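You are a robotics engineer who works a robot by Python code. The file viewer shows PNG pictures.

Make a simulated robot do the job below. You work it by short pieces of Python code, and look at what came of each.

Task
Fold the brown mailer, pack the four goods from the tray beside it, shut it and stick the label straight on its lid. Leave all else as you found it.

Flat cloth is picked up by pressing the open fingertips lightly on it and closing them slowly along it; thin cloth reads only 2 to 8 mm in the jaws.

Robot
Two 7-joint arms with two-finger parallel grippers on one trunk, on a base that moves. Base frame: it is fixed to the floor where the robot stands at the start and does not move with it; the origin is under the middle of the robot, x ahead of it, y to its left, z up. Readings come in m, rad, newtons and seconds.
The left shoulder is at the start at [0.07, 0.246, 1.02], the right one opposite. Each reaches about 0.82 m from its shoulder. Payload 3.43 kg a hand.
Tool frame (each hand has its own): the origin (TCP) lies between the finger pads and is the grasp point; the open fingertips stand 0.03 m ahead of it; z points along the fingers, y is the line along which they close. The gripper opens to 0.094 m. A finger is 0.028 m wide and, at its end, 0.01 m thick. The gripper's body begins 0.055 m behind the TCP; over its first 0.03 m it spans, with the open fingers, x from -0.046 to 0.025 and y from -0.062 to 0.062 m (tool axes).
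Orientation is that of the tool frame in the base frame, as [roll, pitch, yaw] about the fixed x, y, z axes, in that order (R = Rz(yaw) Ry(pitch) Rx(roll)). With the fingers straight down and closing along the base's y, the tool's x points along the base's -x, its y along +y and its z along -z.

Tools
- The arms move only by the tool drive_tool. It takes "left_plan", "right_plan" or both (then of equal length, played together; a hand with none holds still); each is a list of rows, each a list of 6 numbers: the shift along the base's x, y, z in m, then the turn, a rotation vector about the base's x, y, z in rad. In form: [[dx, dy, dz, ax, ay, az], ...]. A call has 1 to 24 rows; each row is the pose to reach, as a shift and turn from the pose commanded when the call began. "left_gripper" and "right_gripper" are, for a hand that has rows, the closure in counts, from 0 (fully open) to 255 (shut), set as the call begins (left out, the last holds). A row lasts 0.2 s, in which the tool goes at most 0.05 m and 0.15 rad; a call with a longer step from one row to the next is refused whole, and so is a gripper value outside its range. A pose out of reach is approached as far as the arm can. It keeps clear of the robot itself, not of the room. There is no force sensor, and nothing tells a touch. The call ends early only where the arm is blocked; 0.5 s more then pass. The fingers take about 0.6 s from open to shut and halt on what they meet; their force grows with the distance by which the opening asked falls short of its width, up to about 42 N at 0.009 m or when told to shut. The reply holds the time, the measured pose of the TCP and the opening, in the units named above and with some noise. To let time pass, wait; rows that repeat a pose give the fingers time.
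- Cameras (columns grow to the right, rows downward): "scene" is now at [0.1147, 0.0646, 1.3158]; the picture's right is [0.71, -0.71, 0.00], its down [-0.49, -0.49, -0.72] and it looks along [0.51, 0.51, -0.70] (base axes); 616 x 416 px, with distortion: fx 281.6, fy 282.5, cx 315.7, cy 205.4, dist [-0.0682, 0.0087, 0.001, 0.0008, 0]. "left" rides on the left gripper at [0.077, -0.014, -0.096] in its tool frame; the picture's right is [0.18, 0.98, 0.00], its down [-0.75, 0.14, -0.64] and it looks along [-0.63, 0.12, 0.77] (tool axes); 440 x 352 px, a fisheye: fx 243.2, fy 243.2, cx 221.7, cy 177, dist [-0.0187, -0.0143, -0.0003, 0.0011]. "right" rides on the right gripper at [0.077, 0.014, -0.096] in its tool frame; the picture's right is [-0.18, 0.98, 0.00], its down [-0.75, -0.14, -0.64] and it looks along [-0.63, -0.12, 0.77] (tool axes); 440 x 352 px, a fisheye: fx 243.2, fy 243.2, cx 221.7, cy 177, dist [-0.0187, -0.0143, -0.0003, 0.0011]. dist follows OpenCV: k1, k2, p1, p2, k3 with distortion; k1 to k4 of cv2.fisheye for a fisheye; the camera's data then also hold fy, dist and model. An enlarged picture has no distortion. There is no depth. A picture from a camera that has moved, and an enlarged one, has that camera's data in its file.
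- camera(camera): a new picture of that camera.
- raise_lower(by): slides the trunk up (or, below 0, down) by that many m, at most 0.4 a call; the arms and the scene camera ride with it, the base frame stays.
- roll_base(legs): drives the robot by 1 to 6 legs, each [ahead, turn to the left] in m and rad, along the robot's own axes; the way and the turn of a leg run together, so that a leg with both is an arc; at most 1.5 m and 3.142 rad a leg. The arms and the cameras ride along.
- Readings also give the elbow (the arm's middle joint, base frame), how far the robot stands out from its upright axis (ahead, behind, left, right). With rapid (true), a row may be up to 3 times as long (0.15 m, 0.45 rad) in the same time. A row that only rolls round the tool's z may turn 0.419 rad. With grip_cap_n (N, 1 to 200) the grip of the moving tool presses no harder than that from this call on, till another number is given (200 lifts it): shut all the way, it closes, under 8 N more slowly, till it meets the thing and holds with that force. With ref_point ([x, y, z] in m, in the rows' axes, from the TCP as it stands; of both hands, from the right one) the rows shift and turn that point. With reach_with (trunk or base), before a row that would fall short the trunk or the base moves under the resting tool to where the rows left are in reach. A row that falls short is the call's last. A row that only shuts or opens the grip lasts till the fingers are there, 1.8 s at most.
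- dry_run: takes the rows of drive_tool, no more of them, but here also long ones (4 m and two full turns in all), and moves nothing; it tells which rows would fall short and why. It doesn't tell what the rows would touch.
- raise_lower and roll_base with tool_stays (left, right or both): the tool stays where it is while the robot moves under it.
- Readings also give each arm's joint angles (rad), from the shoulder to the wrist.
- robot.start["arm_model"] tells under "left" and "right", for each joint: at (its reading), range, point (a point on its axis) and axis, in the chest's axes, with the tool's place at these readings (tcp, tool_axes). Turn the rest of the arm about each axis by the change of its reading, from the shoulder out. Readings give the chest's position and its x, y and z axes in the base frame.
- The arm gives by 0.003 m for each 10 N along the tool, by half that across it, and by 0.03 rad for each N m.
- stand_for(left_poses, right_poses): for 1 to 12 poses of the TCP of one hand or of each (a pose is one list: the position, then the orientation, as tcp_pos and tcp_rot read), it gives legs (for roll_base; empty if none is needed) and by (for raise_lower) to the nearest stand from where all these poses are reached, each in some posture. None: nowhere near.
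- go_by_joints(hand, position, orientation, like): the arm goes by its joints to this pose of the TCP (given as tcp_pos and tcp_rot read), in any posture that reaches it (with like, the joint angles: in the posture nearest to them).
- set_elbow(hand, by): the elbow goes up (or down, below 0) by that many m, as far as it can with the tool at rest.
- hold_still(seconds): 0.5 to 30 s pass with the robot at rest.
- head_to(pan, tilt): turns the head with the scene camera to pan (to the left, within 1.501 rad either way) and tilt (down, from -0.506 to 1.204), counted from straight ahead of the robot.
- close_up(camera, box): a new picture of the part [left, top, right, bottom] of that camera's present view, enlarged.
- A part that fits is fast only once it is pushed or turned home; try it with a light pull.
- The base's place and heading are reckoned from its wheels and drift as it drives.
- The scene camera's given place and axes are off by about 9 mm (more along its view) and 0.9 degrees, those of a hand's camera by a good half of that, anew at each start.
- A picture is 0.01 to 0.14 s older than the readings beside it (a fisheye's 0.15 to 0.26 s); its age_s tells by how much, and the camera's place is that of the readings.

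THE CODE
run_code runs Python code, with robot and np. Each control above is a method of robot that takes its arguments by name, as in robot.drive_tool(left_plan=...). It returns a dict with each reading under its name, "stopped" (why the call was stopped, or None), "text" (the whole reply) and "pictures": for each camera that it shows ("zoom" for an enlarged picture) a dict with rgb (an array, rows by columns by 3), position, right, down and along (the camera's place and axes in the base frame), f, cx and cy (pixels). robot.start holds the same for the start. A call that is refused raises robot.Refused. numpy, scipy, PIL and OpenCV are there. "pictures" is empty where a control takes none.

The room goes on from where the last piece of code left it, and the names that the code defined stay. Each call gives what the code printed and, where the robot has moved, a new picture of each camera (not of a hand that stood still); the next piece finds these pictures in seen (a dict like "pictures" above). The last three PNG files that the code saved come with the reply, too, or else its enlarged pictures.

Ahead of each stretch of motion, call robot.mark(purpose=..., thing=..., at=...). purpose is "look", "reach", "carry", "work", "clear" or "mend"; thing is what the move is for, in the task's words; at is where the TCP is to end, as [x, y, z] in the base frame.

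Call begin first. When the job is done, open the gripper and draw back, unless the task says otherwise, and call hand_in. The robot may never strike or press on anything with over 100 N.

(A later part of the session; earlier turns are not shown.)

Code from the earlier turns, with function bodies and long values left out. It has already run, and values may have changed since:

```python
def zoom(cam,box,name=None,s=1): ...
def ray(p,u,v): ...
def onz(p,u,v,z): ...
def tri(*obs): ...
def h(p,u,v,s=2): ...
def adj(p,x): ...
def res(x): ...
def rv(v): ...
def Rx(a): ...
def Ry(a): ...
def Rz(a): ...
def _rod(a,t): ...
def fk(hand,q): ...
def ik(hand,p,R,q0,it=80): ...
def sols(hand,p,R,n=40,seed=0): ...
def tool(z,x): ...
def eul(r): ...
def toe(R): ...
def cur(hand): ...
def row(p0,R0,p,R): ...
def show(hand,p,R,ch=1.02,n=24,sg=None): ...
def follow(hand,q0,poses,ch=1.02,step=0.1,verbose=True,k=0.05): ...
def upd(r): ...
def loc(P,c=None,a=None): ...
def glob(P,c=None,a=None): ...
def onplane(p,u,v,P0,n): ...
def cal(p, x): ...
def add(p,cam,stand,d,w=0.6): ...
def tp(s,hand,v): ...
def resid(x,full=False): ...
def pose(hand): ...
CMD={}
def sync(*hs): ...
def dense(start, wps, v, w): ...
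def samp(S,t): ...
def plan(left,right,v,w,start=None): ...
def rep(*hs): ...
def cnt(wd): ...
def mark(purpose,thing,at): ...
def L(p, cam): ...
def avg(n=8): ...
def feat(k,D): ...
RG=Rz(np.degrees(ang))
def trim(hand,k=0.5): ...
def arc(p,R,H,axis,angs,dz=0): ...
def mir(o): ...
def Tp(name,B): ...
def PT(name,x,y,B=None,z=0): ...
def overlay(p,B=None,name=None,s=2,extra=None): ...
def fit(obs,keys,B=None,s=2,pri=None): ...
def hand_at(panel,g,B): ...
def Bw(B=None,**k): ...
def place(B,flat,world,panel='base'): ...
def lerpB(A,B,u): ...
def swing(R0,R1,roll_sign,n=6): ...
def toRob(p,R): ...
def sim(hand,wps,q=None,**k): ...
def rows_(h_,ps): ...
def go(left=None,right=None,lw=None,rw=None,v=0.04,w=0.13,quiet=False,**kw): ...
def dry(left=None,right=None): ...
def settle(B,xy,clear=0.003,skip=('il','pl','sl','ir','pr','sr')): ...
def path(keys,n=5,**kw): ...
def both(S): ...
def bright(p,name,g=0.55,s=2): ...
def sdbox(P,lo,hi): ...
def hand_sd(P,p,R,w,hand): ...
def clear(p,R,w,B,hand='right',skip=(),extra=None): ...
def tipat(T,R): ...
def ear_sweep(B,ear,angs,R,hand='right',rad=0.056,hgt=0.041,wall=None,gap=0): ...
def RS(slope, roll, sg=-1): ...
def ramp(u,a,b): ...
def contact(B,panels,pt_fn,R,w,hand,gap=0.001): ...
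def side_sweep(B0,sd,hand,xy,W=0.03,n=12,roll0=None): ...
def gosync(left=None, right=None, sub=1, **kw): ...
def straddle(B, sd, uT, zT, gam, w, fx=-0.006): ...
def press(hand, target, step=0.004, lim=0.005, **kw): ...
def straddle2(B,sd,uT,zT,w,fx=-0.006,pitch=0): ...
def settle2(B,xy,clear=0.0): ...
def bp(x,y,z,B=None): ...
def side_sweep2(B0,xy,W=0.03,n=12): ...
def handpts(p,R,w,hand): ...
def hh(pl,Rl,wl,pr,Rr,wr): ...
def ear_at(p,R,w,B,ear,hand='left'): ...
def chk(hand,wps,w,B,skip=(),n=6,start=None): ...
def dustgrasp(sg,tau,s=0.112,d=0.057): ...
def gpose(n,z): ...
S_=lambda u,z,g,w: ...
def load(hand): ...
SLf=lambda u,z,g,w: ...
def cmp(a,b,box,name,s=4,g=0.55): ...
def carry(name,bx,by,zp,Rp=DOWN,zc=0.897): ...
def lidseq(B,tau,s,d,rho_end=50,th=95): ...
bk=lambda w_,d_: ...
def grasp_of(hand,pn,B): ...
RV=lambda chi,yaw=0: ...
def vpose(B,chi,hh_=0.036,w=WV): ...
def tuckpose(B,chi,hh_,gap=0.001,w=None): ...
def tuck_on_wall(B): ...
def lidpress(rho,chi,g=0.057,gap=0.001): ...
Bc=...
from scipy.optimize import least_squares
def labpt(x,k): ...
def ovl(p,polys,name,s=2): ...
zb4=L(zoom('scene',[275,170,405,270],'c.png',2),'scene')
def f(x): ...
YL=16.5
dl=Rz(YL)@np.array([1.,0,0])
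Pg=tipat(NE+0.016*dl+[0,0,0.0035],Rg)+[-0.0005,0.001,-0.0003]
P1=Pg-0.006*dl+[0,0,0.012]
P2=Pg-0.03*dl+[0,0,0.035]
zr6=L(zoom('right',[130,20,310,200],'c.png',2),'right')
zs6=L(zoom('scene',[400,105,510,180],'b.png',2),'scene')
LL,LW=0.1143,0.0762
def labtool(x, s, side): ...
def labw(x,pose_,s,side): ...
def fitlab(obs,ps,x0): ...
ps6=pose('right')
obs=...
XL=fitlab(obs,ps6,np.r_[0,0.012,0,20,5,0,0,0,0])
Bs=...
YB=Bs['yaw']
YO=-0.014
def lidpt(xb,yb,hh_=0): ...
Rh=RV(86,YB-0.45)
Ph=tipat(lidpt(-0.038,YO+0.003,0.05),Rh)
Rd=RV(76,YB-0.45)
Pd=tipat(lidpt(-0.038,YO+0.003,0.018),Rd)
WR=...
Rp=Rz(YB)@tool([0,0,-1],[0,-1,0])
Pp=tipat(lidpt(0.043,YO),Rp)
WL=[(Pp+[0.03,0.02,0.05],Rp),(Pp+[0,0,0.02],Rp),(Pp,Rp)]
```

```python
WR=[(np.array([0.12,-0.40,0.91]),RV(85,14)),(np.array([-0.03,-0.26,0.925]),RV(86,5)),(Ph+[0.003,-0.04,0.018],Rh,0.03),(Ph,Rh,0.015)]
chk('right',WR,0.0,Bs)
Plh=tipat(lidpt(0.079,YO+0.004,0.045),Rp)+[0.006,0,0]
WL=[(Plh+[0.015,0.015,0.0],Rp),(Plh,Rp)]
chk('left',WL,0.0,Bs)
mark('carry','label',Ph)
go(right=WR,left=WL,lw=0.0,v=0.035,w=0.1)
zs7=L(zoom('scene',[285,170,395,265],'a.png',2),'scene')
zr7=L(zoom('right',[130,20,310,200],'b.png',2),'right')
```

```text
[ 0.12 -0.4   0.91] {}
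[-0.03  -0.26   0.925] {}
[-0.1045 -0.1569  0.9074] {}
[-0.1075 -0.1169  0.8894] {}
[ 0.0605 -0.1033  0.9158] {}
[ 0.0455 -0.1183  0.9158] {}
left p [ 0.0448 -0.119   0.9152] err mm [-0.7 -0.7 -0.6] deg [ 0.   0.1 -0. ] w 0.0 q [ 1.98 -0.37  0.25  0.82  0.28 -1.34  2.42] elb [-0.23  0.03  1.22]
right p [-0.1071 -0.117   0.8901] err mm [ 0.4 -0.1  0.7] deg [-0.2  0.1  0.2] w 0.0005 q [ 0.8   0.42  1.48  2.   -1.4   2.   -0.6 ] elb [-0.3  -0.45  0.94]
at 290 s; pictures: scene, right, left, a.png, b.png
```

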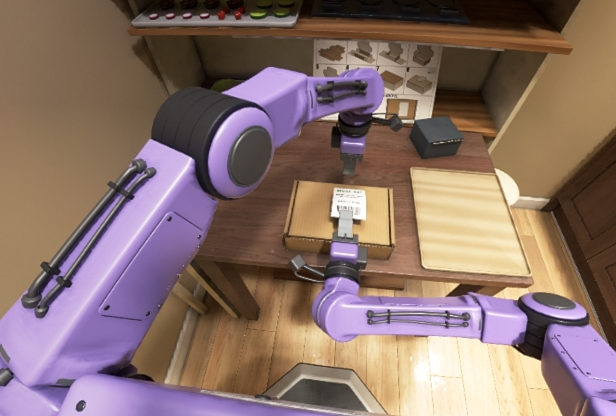

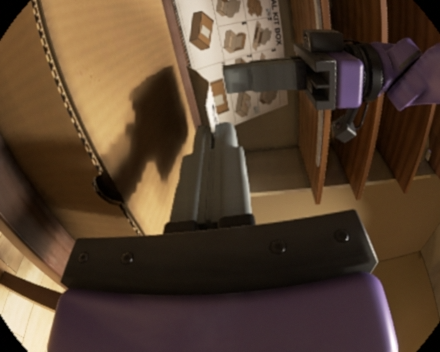

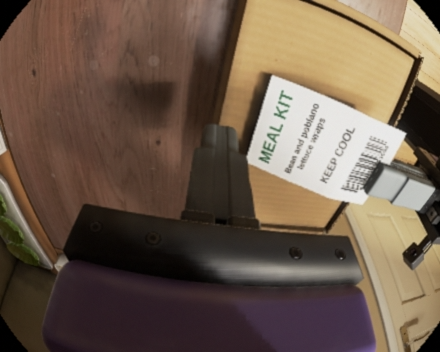

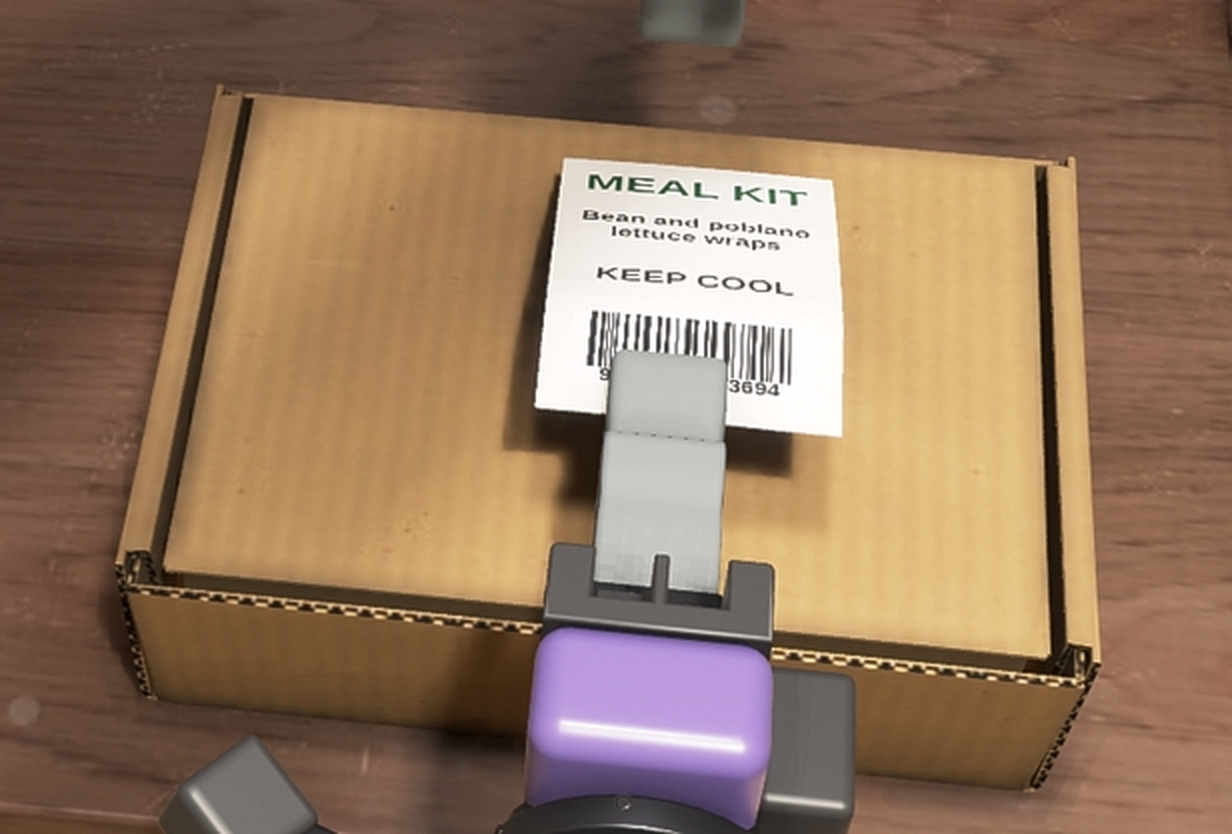

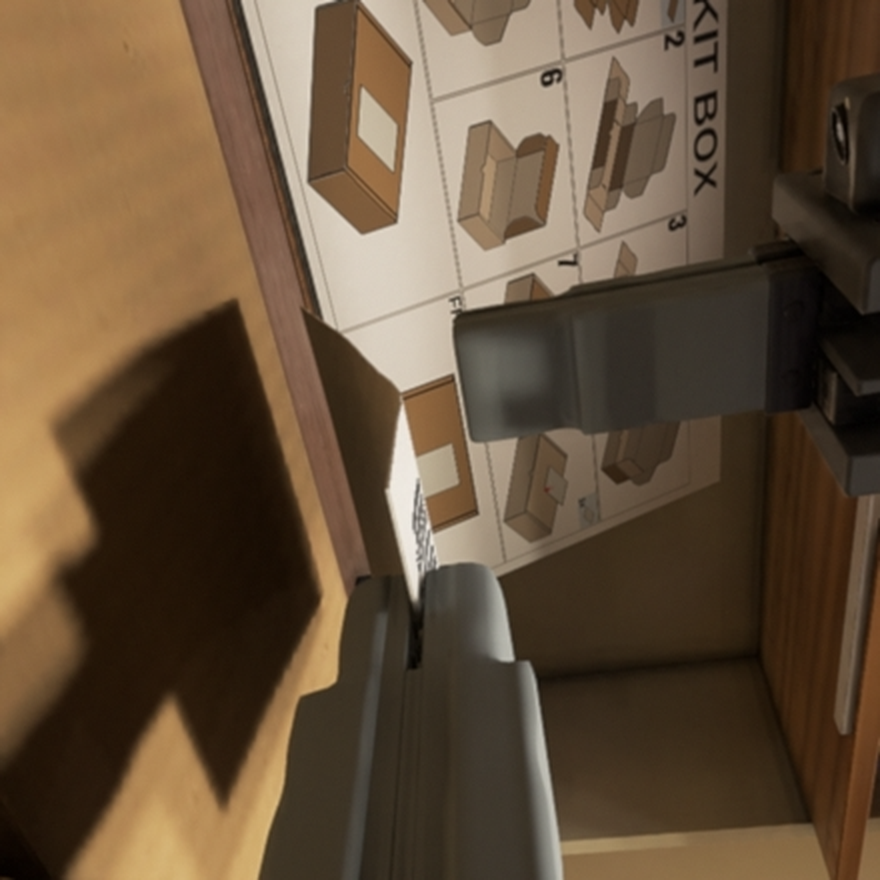

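```python
ps7=pose('right')
obs=[(0,zs7,LL,1,564,157),(0,zs7,LL,-1,833,180),(0,zs7,0,1,535,408),(0,zs7,0,-1,843,437),(1,zr7,LL,1,303,306),(1,zr7,0,1,386,489),(1,zr7,LL/3,1,401,400)]
XL=fitlab(obs,ps7,XL)
for s in(0,LL/3,LL): print(labw(XL,ps7,s,0))
def ang(a,b): d=b-a;return np.degrees(np.arctan2(-d[0],d[1]))
zn=labw(XL,ps7,0,0)[2];zf=labw(XL,ps7,LL,0)[2]
A=[onz(*h(zs7,*uv),z) for uv,z in(((535,408),zn),((843,437),zn),((564,157),zf),((833,180),zf))]
Bq=[onz(*h(zs7,*uv),z) for uv,z in(((164,570),0.8365),((1050,657),0.8365),((255,97),0.841),((1036,165),0.841))]
print(np.array(A),np.array(Bq))
print('label cross edges',ang(A[1],A[0]),ang(A[3],A[2]),'lid',ang(Bq[1],Bq[0]),ang(Bq[3],Bq[2]))
f2=lambda P:np.degrees(np.arctan2((P[2]+P[3]-P[0]-P[1])[1],(P[2]+P[3]-P[0]-P[1])[0]))
print('long axes',f2(A),f2(Bq))
zl7=L(zoom('left',[225,0,440,240],'a.png',2),'left')
```

```text
[-0.0042  0.0167  0.2294 17.5698  3.8373 -0.0013  0.0008 -0.0013 -0.0005] [0.1 0.4 0.4 0.1 1.3 1.4 2.7]
[-0.0907 -0.1216  0.8876]
[-0.0527 -0.1222  0.8849]
[ 0.0171 -0.1234  0.8544]
[[-0.0894 -0.0847  0.8876]
 [-0.0907 -0.1609  0.8876]
 [ 0.0179 -0.0866  0.8544]
 [ 0.0167 -0.1628  0.8544]] [[-0.116   0.0091  0.8365]
 [-0.1193 -0.2204  0.8365]
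 [ 0.043   0.0065  0.841 ]
 [ 0.0386 -0.2232  0.841 ]]
label cross edges -0.9711150927111963 -0.9079517237116015 lid -0.8388117431923464 -1.0977404364795345
long axes -1.0114802164723693 -0.9981918550728492
Traceback (most recent call last):
  File "code184", line 13, in <module>
    zl7=L(zoom('left',[225,0,440,240],'a.png',2),'left')
  File "code20", line 61, in L
    q=cal(p,CAL[cam]);q['position']=loc(q['position'])
                                    ~~~^^^^^^^^^^^^^^^
  File "code16", line 5, in loc
    P=np.array(P,float);d=P[:2]-c[:2];return np.r_[np.cos(a)*d[0]+np.sin(a)*d[1],-np.sin(a)*d[0]+np.cos(a)*d[1],P[2:]]
                                                   ~~~~~~^^^
TypeError: loop of ufunc does not support argument 0 of type function which has no callable cos method
at 290 s; pictures: a.png
```

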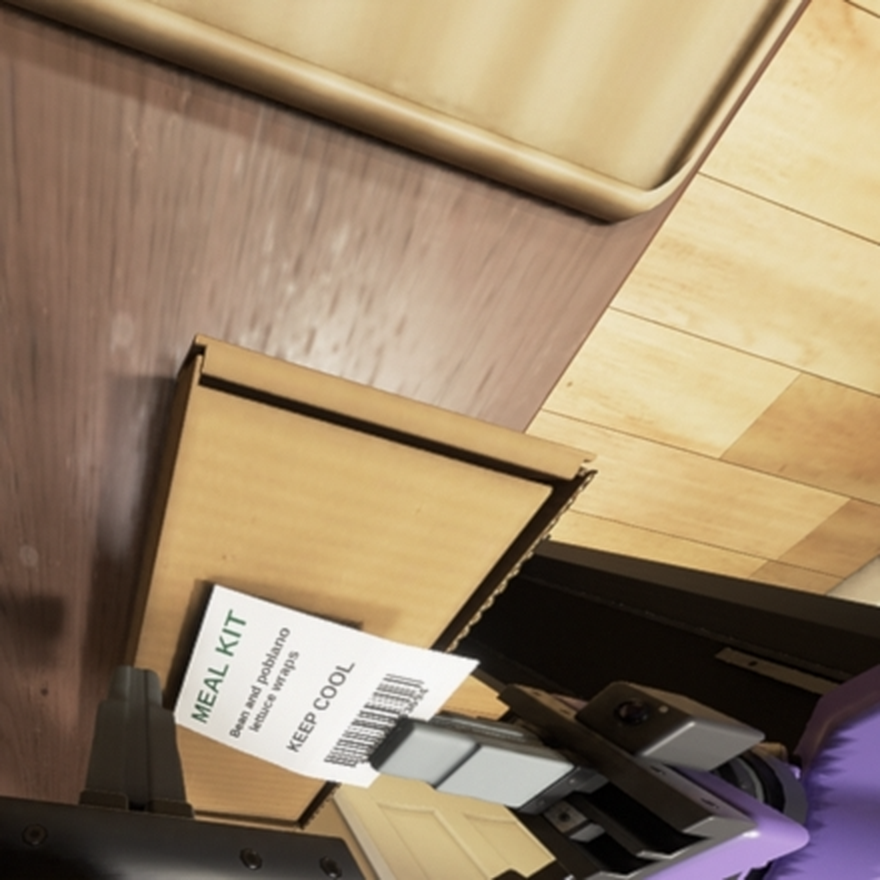

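```python
ang=float(np.arctan2(RG[1,0],RG[0,0]));print(np.degrees(ang))
rep()
print(pose('right')[0]-ps7[0])
# other names I set in the last cells, in case a helper reads them
import re
mine=['A','Bq','zn','zf','f2','LL','LW','XL','YB','YO','Rh','Ph','Rd','Pd','Rp','Pp','WL','WR','SG','LAB','NE','dl','Rg','Pg','P1','P2','Pl','tips','obs','so','T','X','Bs','Plh','YL','f','ps','zt','zs','zb','ok','im']
import types
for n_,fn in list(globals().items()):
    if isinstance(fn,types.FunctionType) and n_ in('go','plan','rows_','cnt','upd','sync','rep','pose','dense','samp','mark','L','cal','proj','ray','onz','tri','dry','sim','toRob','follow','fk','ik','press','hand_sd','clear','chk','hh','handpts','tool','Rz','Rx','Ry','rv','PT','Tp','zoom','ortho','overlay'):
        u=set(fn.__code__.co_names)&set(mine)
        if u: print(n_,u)
```

```text
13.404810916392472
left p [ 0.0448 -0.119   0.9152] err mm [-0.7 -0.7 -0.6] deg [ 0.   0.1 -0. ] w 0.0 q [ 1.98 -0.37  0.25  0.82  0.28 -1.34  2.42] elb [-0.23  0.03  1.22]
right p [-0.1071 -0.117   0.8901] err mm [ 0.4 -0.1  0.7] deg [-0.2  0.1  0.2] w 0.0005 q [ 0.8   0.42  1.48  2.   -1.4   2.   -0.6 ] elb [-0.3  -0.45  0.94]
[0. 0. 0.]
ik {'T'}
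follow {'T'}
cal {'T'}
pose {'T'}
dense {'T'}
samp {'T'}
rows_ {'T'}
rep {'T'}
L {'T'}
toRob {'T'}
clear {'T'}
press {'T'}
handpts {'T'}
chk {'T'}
at 290 s; pictures: none, as the robot has not moved
```

```python
YO=-0.0155
p0,R0=CMD['right']
yaw0=YB-0.45
Rd=RV(76,yaw0)
t0=p0+0.03*R0[:,2];zl=lidpt(-0.04,YO)[2]
Td=np.array([t0[0]-0.003,t0[1],zl+0.018])
Pd=tipat(Td,Rd)
W=[(p0+[0,0,-0.013],R0,0.01),(tipat((t0+[0,0,-0.013]+Td)/2+[-0.0007,0,0],RV(81,yaw0)),RV(81,yaw0),0.008),(Pd,Rd,0.008)]
chk('right',W,0.008,Bs)
Pp=tipat(lidpt(0.040,YO),Rp);print(Pp,Pd)
mark('carry','label',Pd)
go(right=W,left=[(Pp+[0.006,0,0.03],Rp),(Pp+[0,0,0.012],Rp)],v=0.015,w=0.06)
zs8=L(zoom('scene',[285,170,395,265],'a.png',2),'scene')
zr8=L(zoom('right',[130,20,310,200],'b.png',2),'right')
zl8=L(zoom('left',[200,60,420,280],'c.png',2),'left')
```

```text
[-0.1075 -0.1169  0.8764] {}
[-0.1094 -0.1169  0.8695] {}
[-0.1097 -0.1169  0.8626] {'f:lid': 5, 'f:front': 7}
[ 0.0018 -0.1232  0.8697] [-0.1097 -0.1169  0.8626]
left p [ 0.002  -0.1246  0.8822] err mm [ 0.2 -1.4  0.5] deg [-0.1  0.1 -0. ] w 0.0 q [ 2.06 -0.31  0.4   1.11  0.05 -1.11  2.48] elb [-0.24  0.04  1.24]
right p [-0.1098 -0.1167  0.8636] err mm [-0.2  0.2  1. ] deg [0.1 0.1 0.2] w 0.0005 q [ 0.8   0.43  1.5   2.   -1.2   1.98 -0.6 ] elb [-0.3  -0.45  0.94]
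at 292 s; pictures: scene, right, left, a.png, b.png, c.png
```

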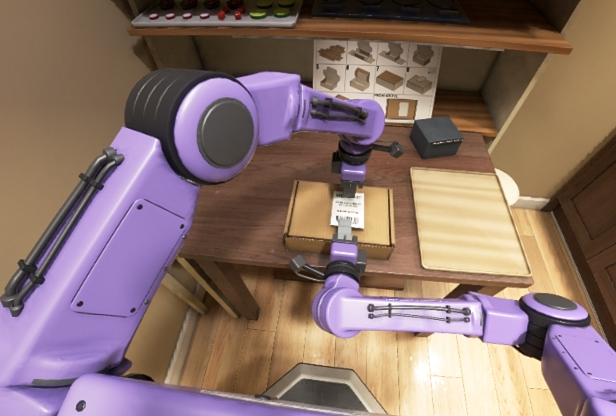

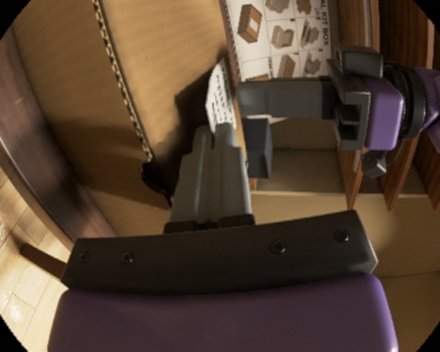

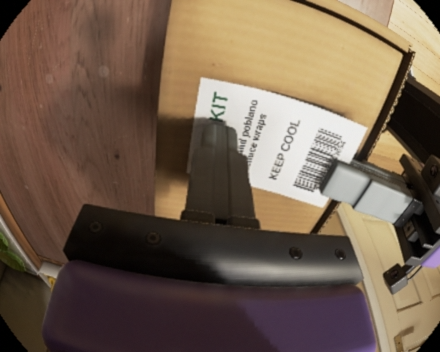

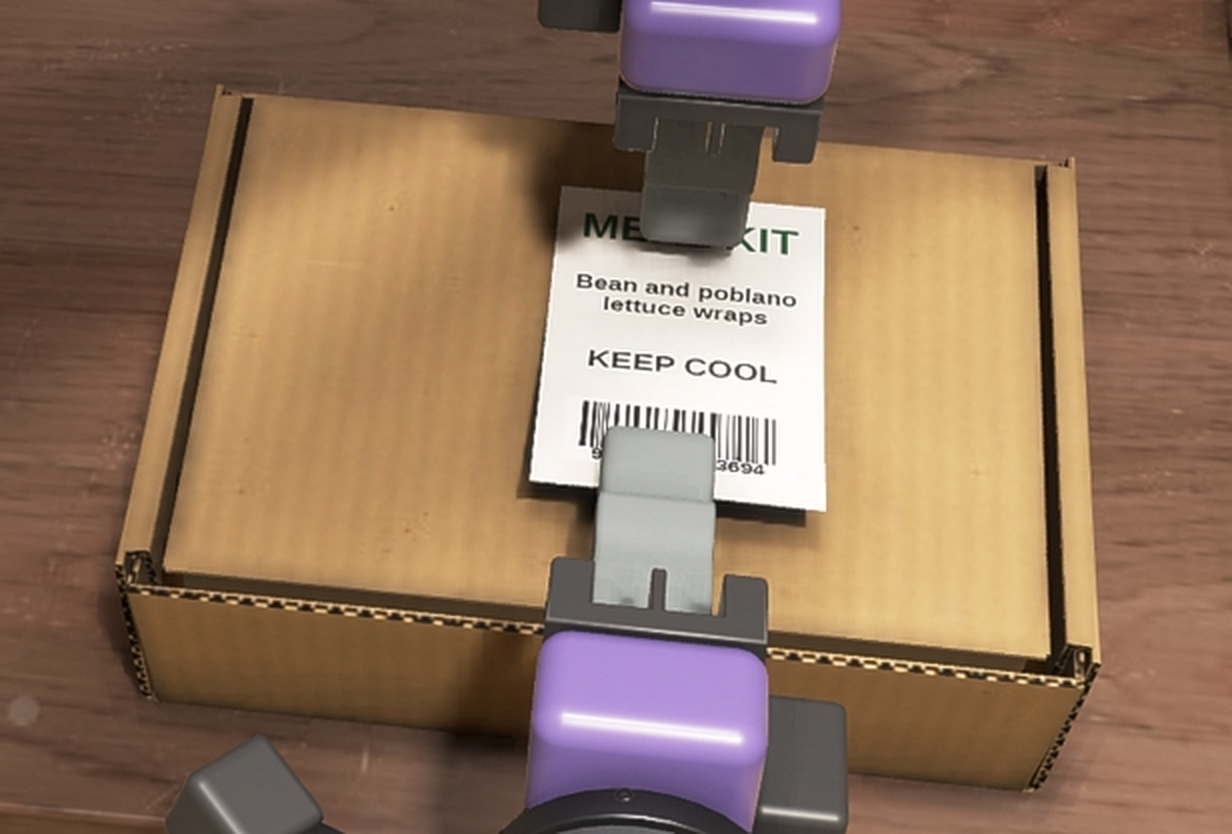

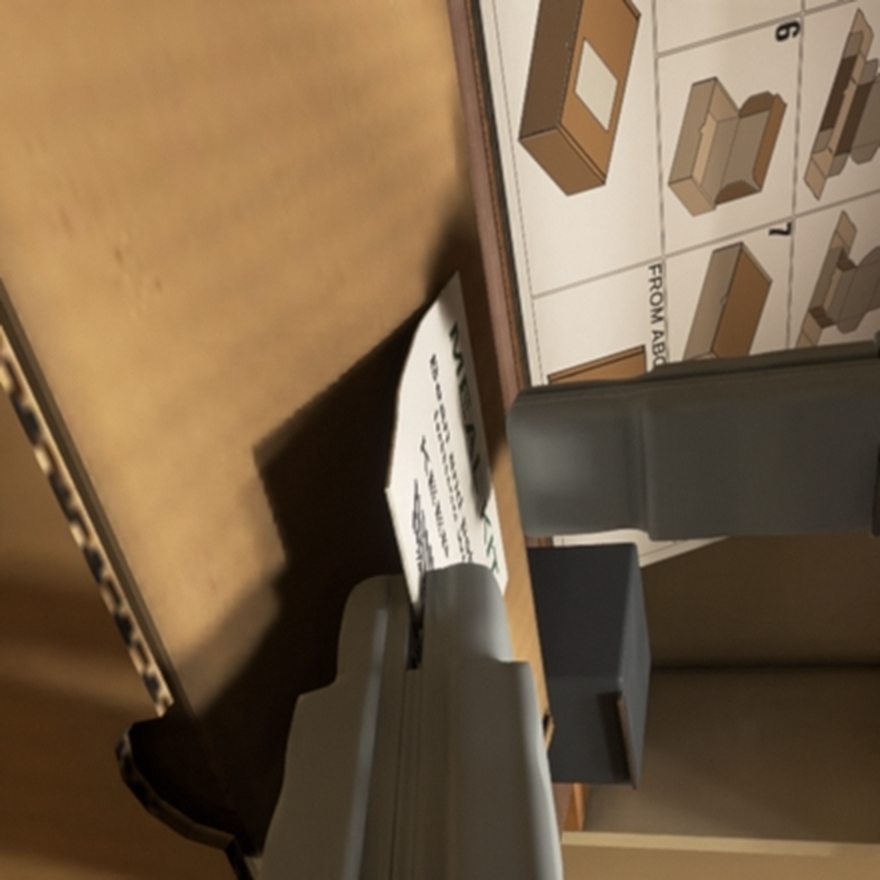

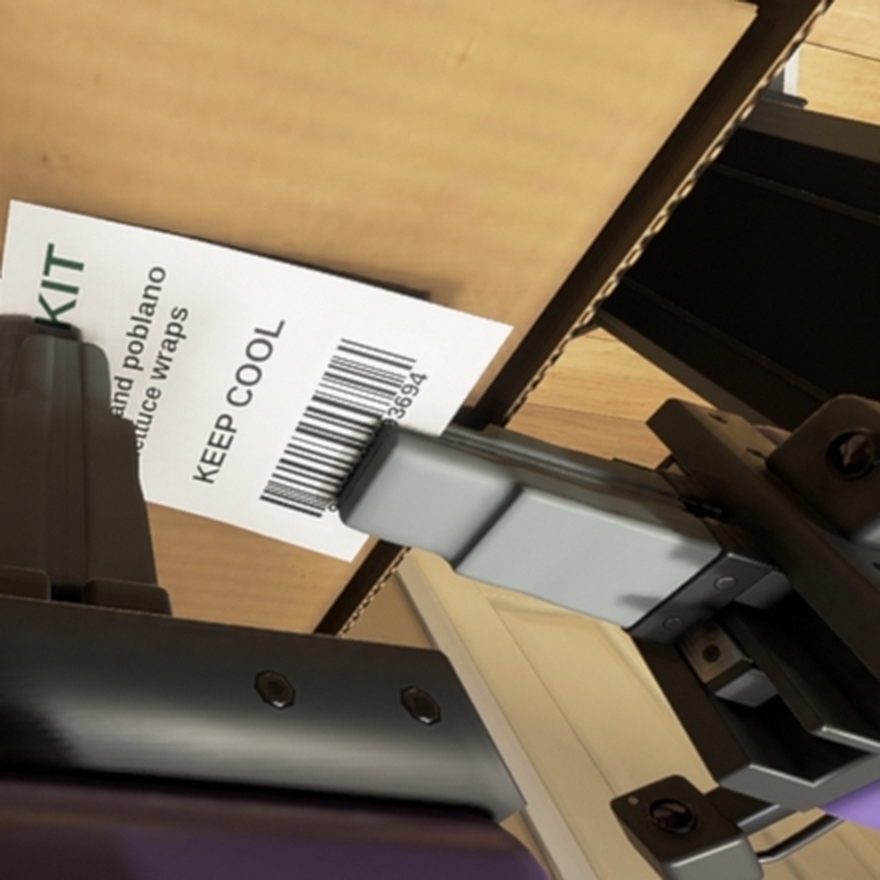

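```python
def cross_deg(a,b): d=b-a;return np.degrees(np.arctan2(-d[0],d[1]))
ps8=pose('right');zn=labw(XL,ps8,0,0)[2];zf=lidpt(0.057,0)[2]+0.0005
A=[onz(*h(zs8,*uv),z) for uv,z in(((529,482),zn),((826,511),zn),((562,186),zf),((826,209),zf))]
print(np.array(A));print(cross_deg(A[1],A[0]),cross_deg(A[3],A[2]),f2(A),'lid',f2(Bq))
dev=f2(A)-f2(Bq)
if abs(dev)<1.0:
    Pp=tipat(lidpt(0.043,YO+0.001),Rp)
    mark('work','label',Pp)
    go(left=[(Pp+[0,0,0.002],Rp)],v=0.006)
    press('left',(Pp+[0,0,-0.002],Rp),step=0.0021,lim=0.003)
    zr9=L(zoom('right',[130,20,310,200],'b.png',2),'right')
```

```text
[[-0.0931 -0.0845  0.8582]
 [-0.0945 -0.1607  0.8582]
 [ 0.0183 -0.0867  0.8407]
 [ 0.017  -0.1627  0.8407]]
-1.0508864409747134 -0.9616607660563297 -1.0840438482678691 lid -0.9981918550728492
left p [ 0.0035 -0.1224  0.8722] err mm [-1.3 -0.1  0.4] deg [ 0.   0.1 -0. ] w 0.0 q [ 2.02 -0.3   0.41  1.09  0.   -1.11  2.49] elb [-0.23  0.04  1.23]
1 [ 0.0048 -0.1223  0.8698] [-0.2 -0.4  1.6]
2 [ 0.0048 -0.1223  0.8678] [-0.3 -0.5  3.4]
load
at 294 s; pictures: scene, left, b.png
```

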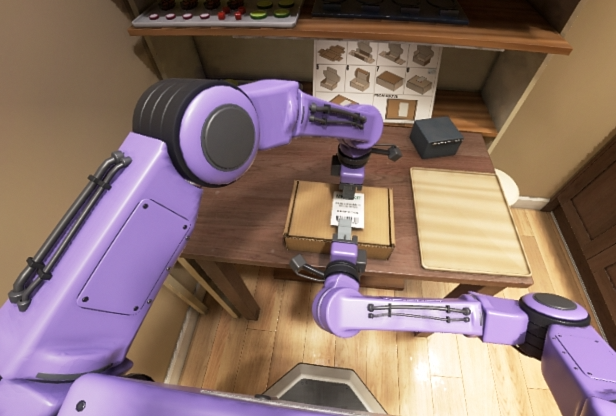

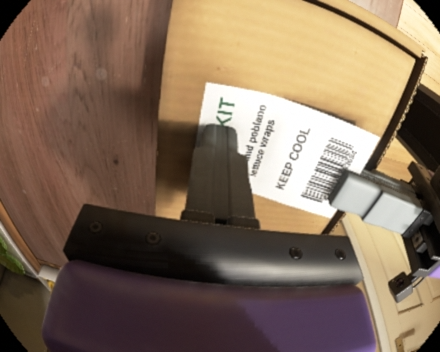

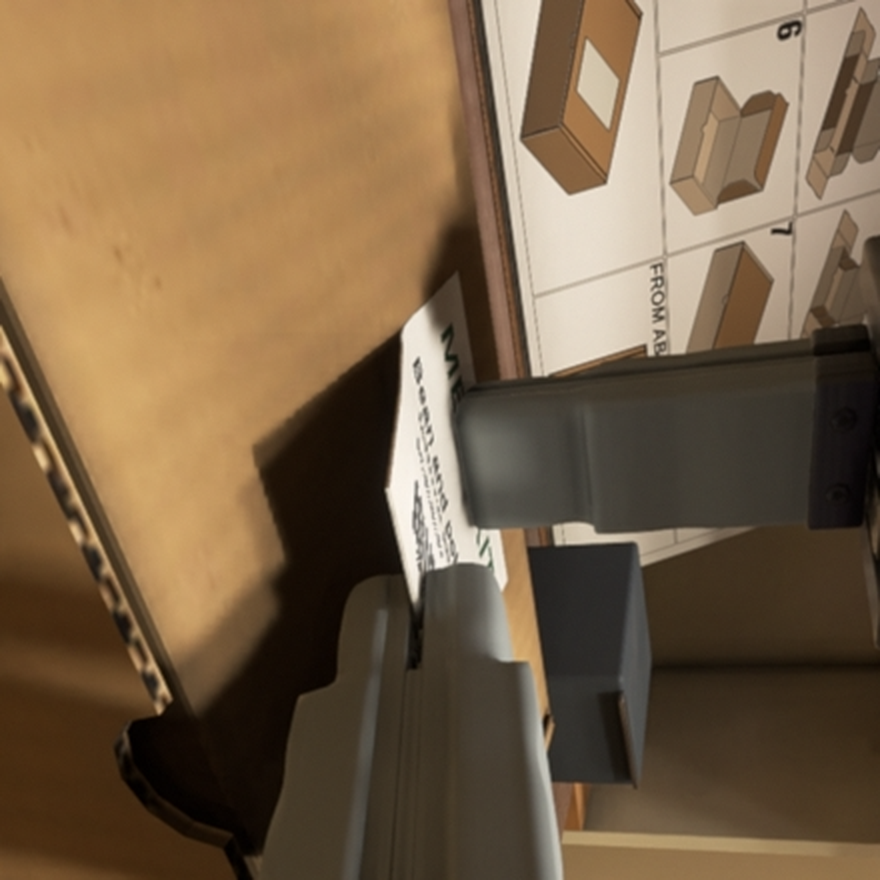

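```python
p0,R0=CMD['right']
W1=[(p0-0.012*R0[:,2],R0,0.005),(p0-0.04*R0[:,2],R0,0.014)]
W2=[(p0-0.045*R0[:,2]+[0,-0.03,0.03],R0),(np.array([-0.10,-0.25,0.93]),RV(74,0)),(np.array([-0.02,-0.37,0.94]),RV(72,4))]
sim('right',W1+W2);chk('right',W1+W2,0.008,Bs);dry(right=W1+W2)
mark('clear','label',W1[-1][0])
upd(robot.drive_tool(right_plan=[[0,0,0,0,0,0]],right_gripper=cnt(0.008),grip_cap_n=40));rep('right')
go(right=W1)
zs10=L(zoom('scene',[285,170,395,265],'a.png',2),'scene')
zr10=L(zoom('right',[130,20,310,200],'b.png',2),'right')
zl10=L(zoom('left',[180,50,400,270],'c.png',2),'left')
```

```text
[ 0.78  0.42  1.49  2.03 -1.25  2.02 -0.62] [ 0.26 -0.34 -0.2 ] err 0.000 jump 0.05
   [ 0.74  0.42  1.48  2.09 -1.35  2.11 -0.71] [ 0.25 -0.34 -0.21] err 0.000 jump 0.05
   [ 0.74  0.54  1.53  2.25 -1.34  2.12 -0.78] [ 0.25 -0.37 -0.2 ] err 0.000 jump 0.05
   [ 0.86  0.97  1.64  2.4  -0.89  1.69 -0.5 ] [ 0.21 -0.47 -0.12] err 0.000 jump 0.08
   [ 1.04  1.32  1.67  2.23 -0.43  0.98 -0.21] [ 0.16 -0.52 -0.05] err 0.000 jump 0.09
[-0.1213 -0.1167  0.8655] {'f:front': 7, 'f:lid': 6}
[-0.1485 -0.1161  0.8722] {'f:front': 7}
[-0.1533 -0.146   0.9035] {}
[-0.1  -0.25  0.93] {}
[-0.02 -0.37  0.94] {}
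every row is in reach
right p [-0.1082 -0.1174  0.8629] err mm [ 1.5 -0.5  0.3] deg [0.  0.1 0. ] w 0.0087 q [ 0.8   0.43  1.5   2.   -1.2   1.97 -0.59] elb [-0.3  -0.45  0.94]
right p [-0.1478 -0.1172  0.8741] err mm [ 0.7 -1.1  1.9] deg [0.  0.1 0.2] w 0.0087 q [ 0.75  0.43  1.48  2.1  -1.34  2.11 -0.71] elb [-0.31 -0.45  0.94]
at 297 s; pictures: scene, right, a.png, b.png, c.png
```

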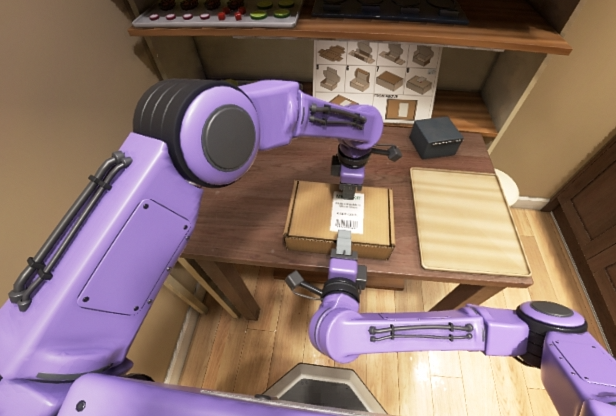

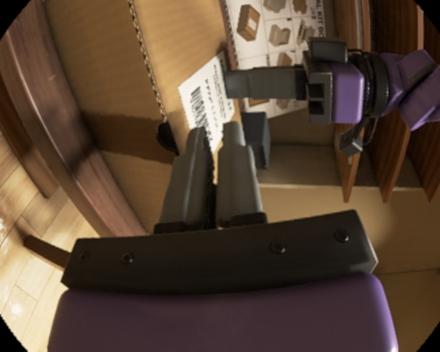

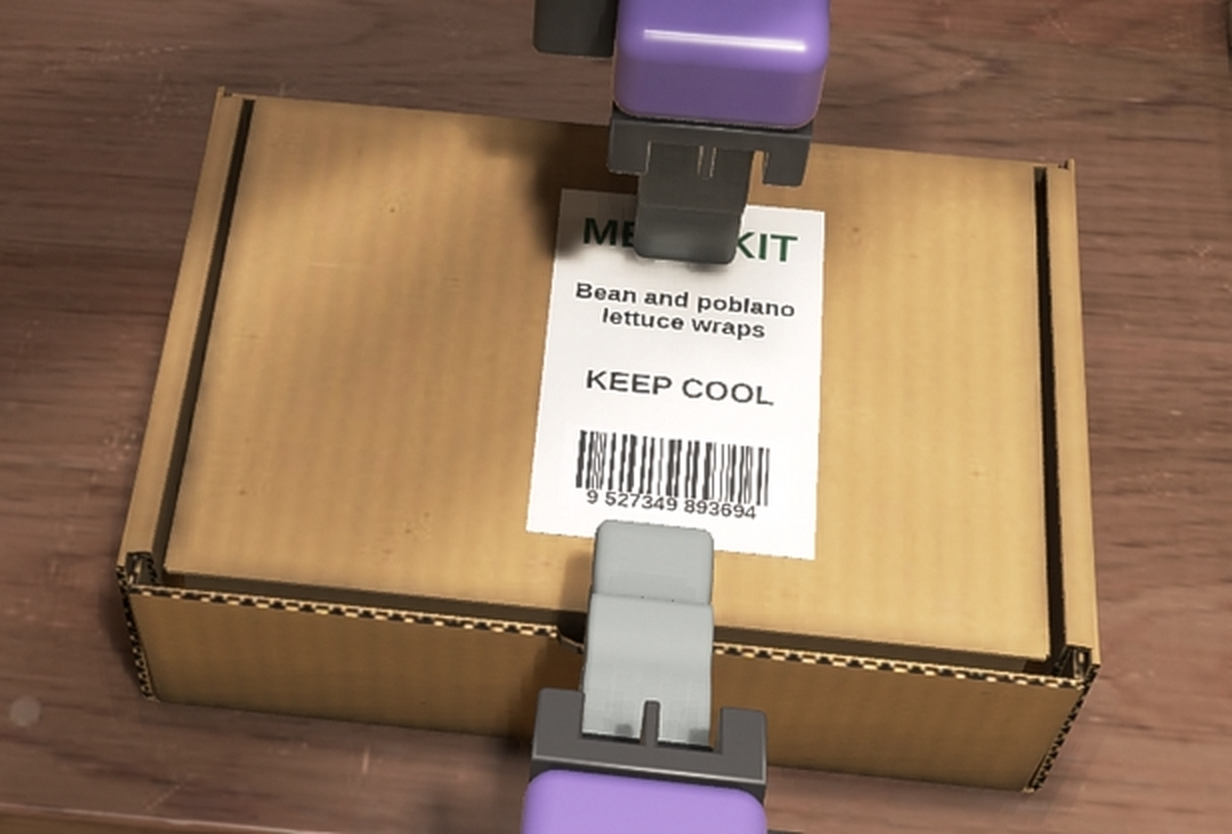

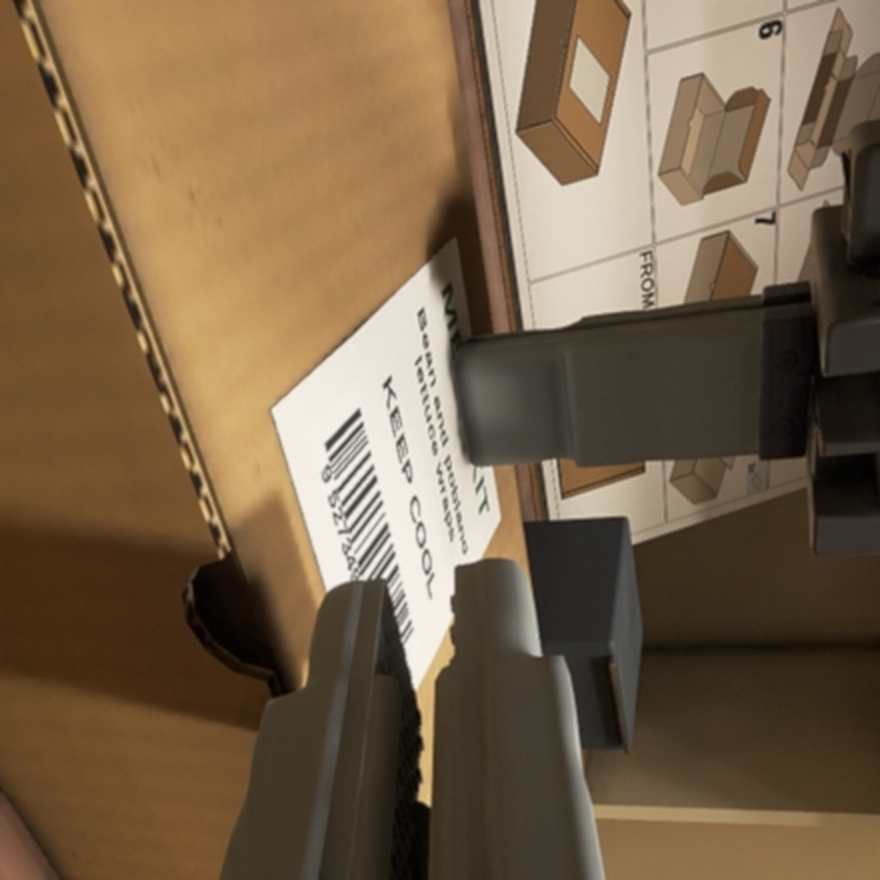

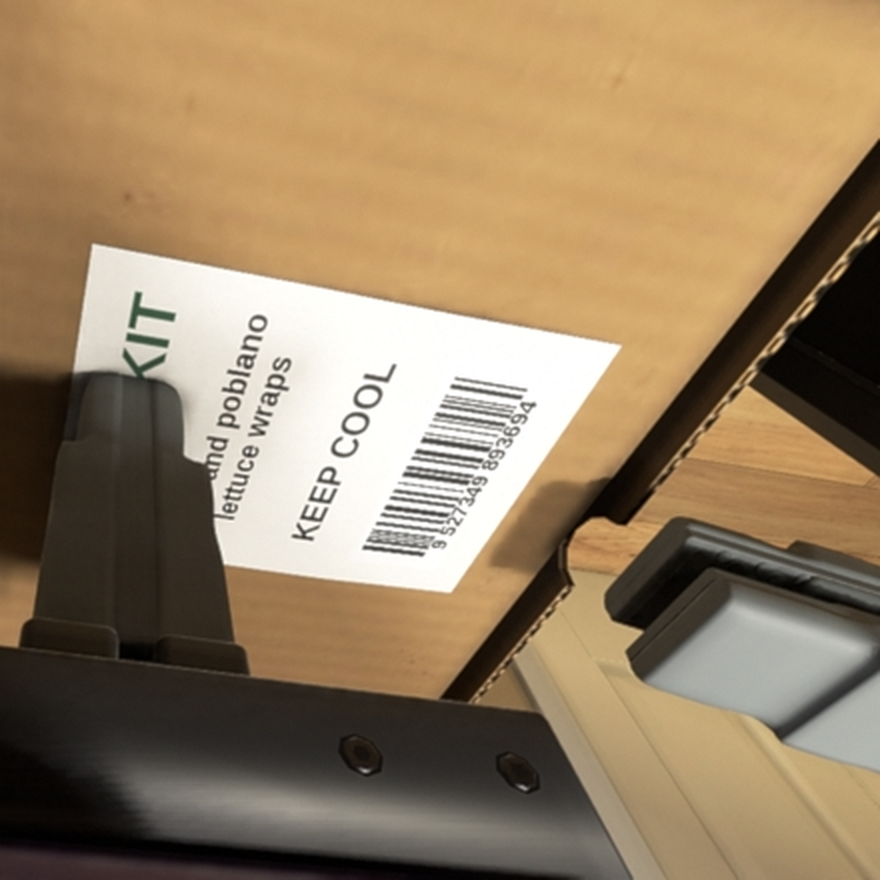

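```python
def dab(xb): return tipat(lidpt(xb,YO+0.001),Rp)+[0,0,0.0016]
D1,D2=dab(-0.001),dab(-0.039)
pl,_=CMD['left']
print(sim('left',[(D1,Rp),(D2,Rp)]))
mark('clear','label',W2[-1][0])
go(right=W2[:1],v=0.03)
go(right=W2[1:],rw=0.094,v=0.04)
mark('work','label',D1)
go(left=[(pl+[0,0,0.009],Rp,0.009),(D1+[0.008,0,0.007],Rp,0.016),(D1+[0,0,0.004],Rp,0.008),(D1+[0,0,-0.0025],Rp,0.0035)])
zs11=L(zoom('scene',[285,170,395,265],'a.png',2),'scene')
```

```text
[ 2.14 -0.28  0.45  1.33 -0.06 -0.96  2.52] [0.32 0.15 0.13] err 0.000 jump 0.09
   [ 2.23 -0.29  0.48  1.51 -0.09 -0.85  2.55] [0.3  0.15 0.15] err 0.000 jump 0.09
[ 2.2344 -0.2869  0.4778  1.5105 -0.0901 -0.8549  2.5454]
right p [-0.1514 -0.1449  0.904 ] err mm [1.9 1.  0.5] deg [0.  0.2 0.3] w 0.0087 q [ 0.79  0.54  1.5   2.25 -1.32  2.14 -0.76] elb [-0.32 -0.48  0.95]
right p [-0.0196 -0.3702  0.9407] err mm [ 0.4 -0.2  0.7] deg [-0.   0.  -0.1] w 0.0936 q [ 1.04  1.32  1.67  2.23 -0.42  0.98 -0.22] elb [-0.41 -0.63  1.09]
left p [-0.0386 -0.122   0.8696] err mm [ 0.5 -0.4  2. ] deg [-0.1  0.1 -0. ] w 0.0 q [ 2.15 -0.29  0.44  1.33 -0.04 -0.96  2.51] elb [-0.25  0.04  1.27]
at 302 s; pictures: scene, right, left, a.png
```

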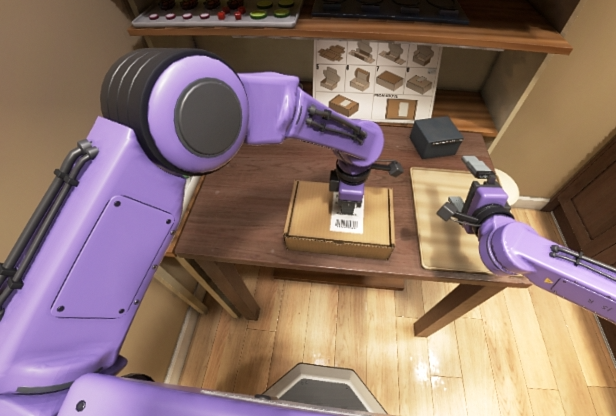

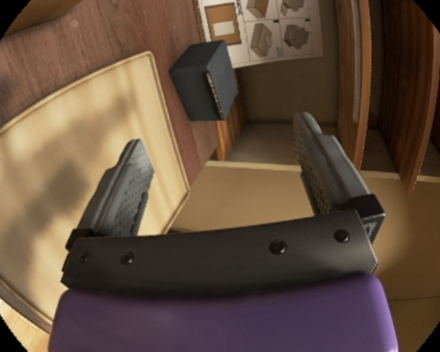

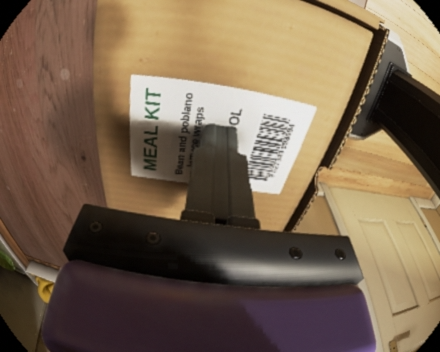

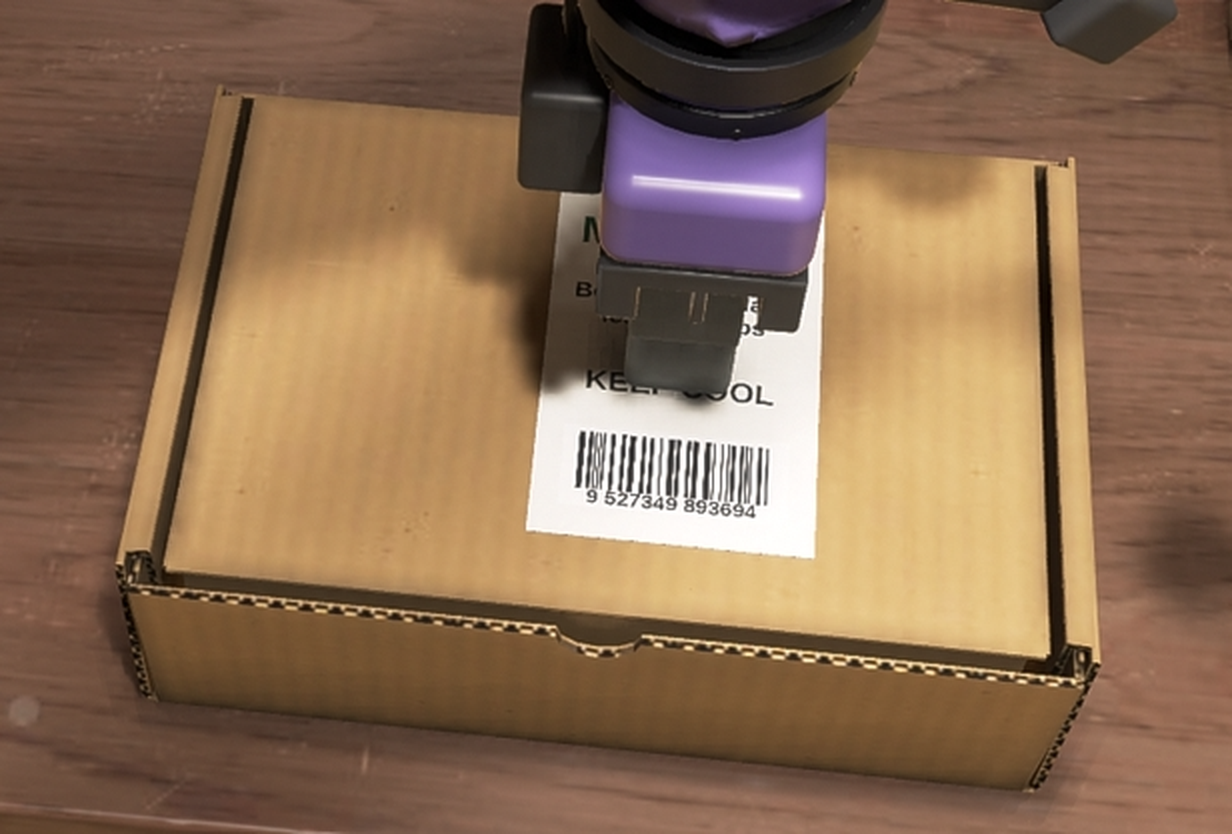

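```python
pl,_=CMD['left']
mark('work','label',D2)
go(left=[(pl+[0,0,-0.0012],Rp)])
go(left=[(pl+[0,0,0.008],Rp,0.009),(D2+[0.008,0,0.007],Rp,0.016),(D2+[0,0,0.004],Rp,0.008),(D2+[0,0,-0.0035],Rp,0.003)])
zs12=L(zoom('scene',[285,170,395,265],'a.png',2),'scene')
zl12=L(zoom('left',[50,20,290,260],'c.png',2),'left')
```

```text
left p [-0.0386 -0.122   0.8695] err mm [ 0.5 -0.4  3.1] deg [ 0.   0.1 -0. ] w 0.0 q [ 2.15 -0.29  0.44  1.33 -0.04 -0.96  2.51] elb [-0.25  0.04  1.27]
left p [-0.0763 -0.1206  0.8677] err mm [0.8 0.5 2.3] deg [-0.1 -0.2  0.1] w 0.0 q [ 2.25 -0.31  0.46  1.51 -0.04 -0.84  2.51] elb [-0.26  0.04  1.29]
at 304 s; pictures: scene, left, a.png, c.png
```

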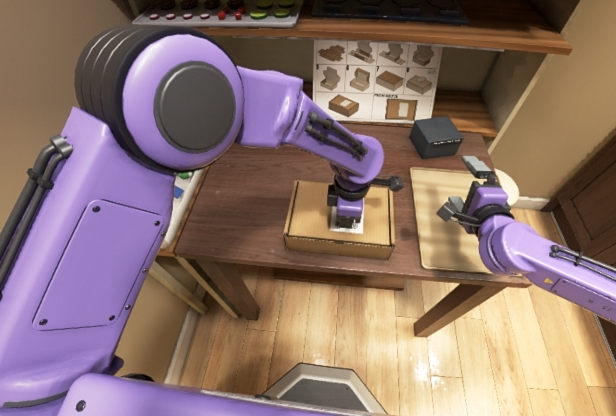

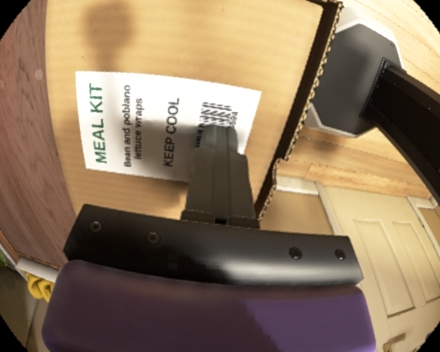

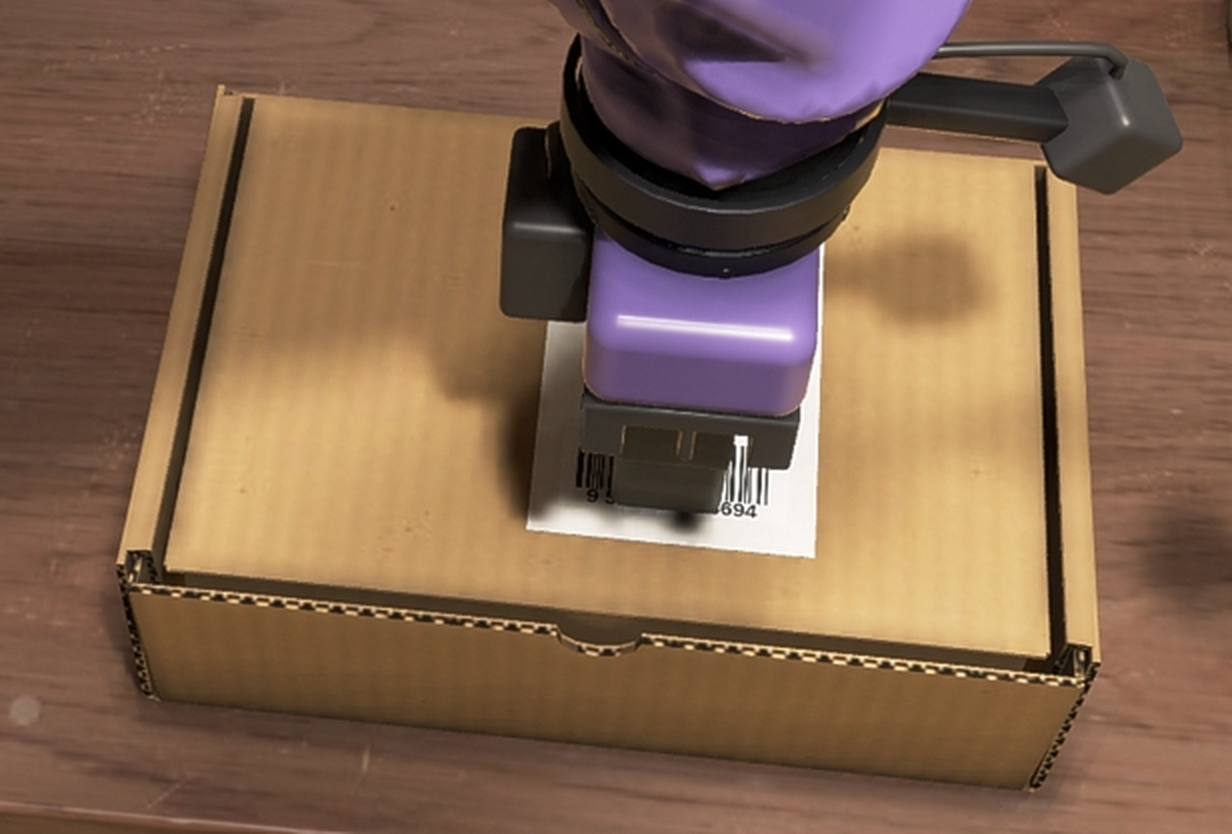

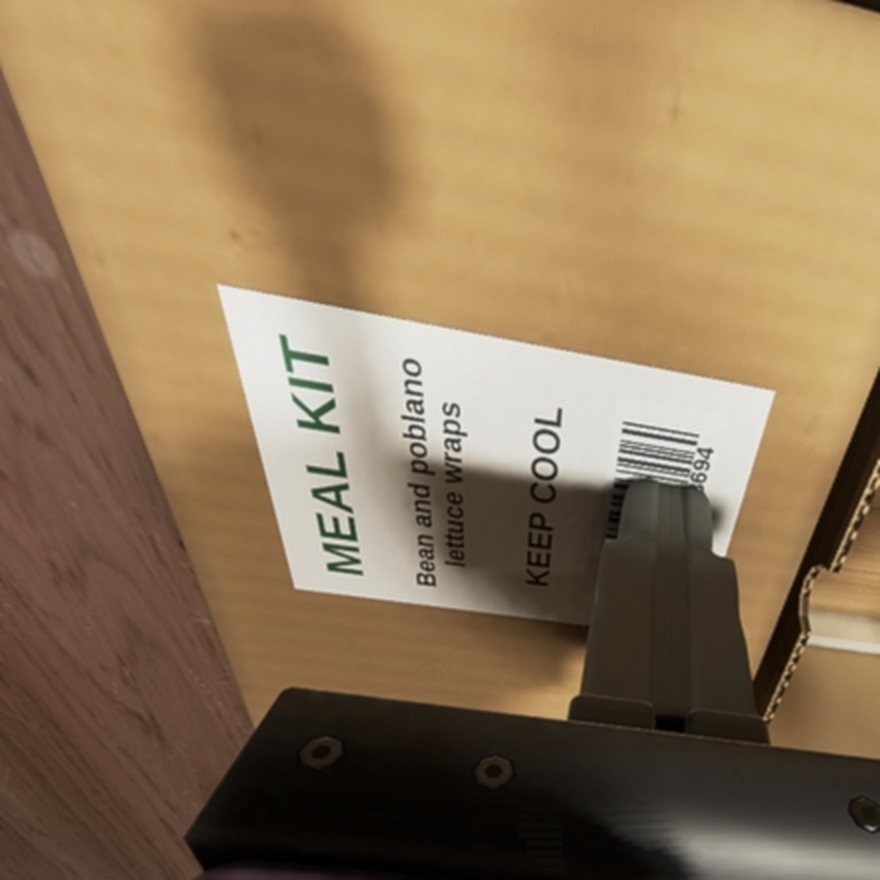

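```python
pl,_=CMD['left']
zc=lambda x: np.interp(x,[-0.0763,-0.0386,0.0035],[0.8680,0.8697,0.8713])
def wp(x): return np.array([x,pl[1]+(x-pl[0])*np.tan(np.radians(-1.0)),zc(x)-0.0013])
mark('work','label',wp(0.005))
go(left=[(wp(pl[0]+0.001),Rp,0.002),(wp(pl[0]+0.011),Rp,0.005)])
zs13=L(zoom('scene',[285,170,395,265],'a.png',2),'scene')
zl13=L(zoom('left',[50,20,290,260],'c.png',2),'left')
```

```text
left p [-0.065  -0.1218  0.8693] err mm [ 1.1 -0.5  2.1] deg [-0.1  0.1  0.1] w 0.0 q [ 2.22 -0.3   0.45  1.46 -0.04 -0.88  2.51] elb [-0.26  0.04  1.28]
at 305 s; pictures: scene, left, a.png, c.png
```

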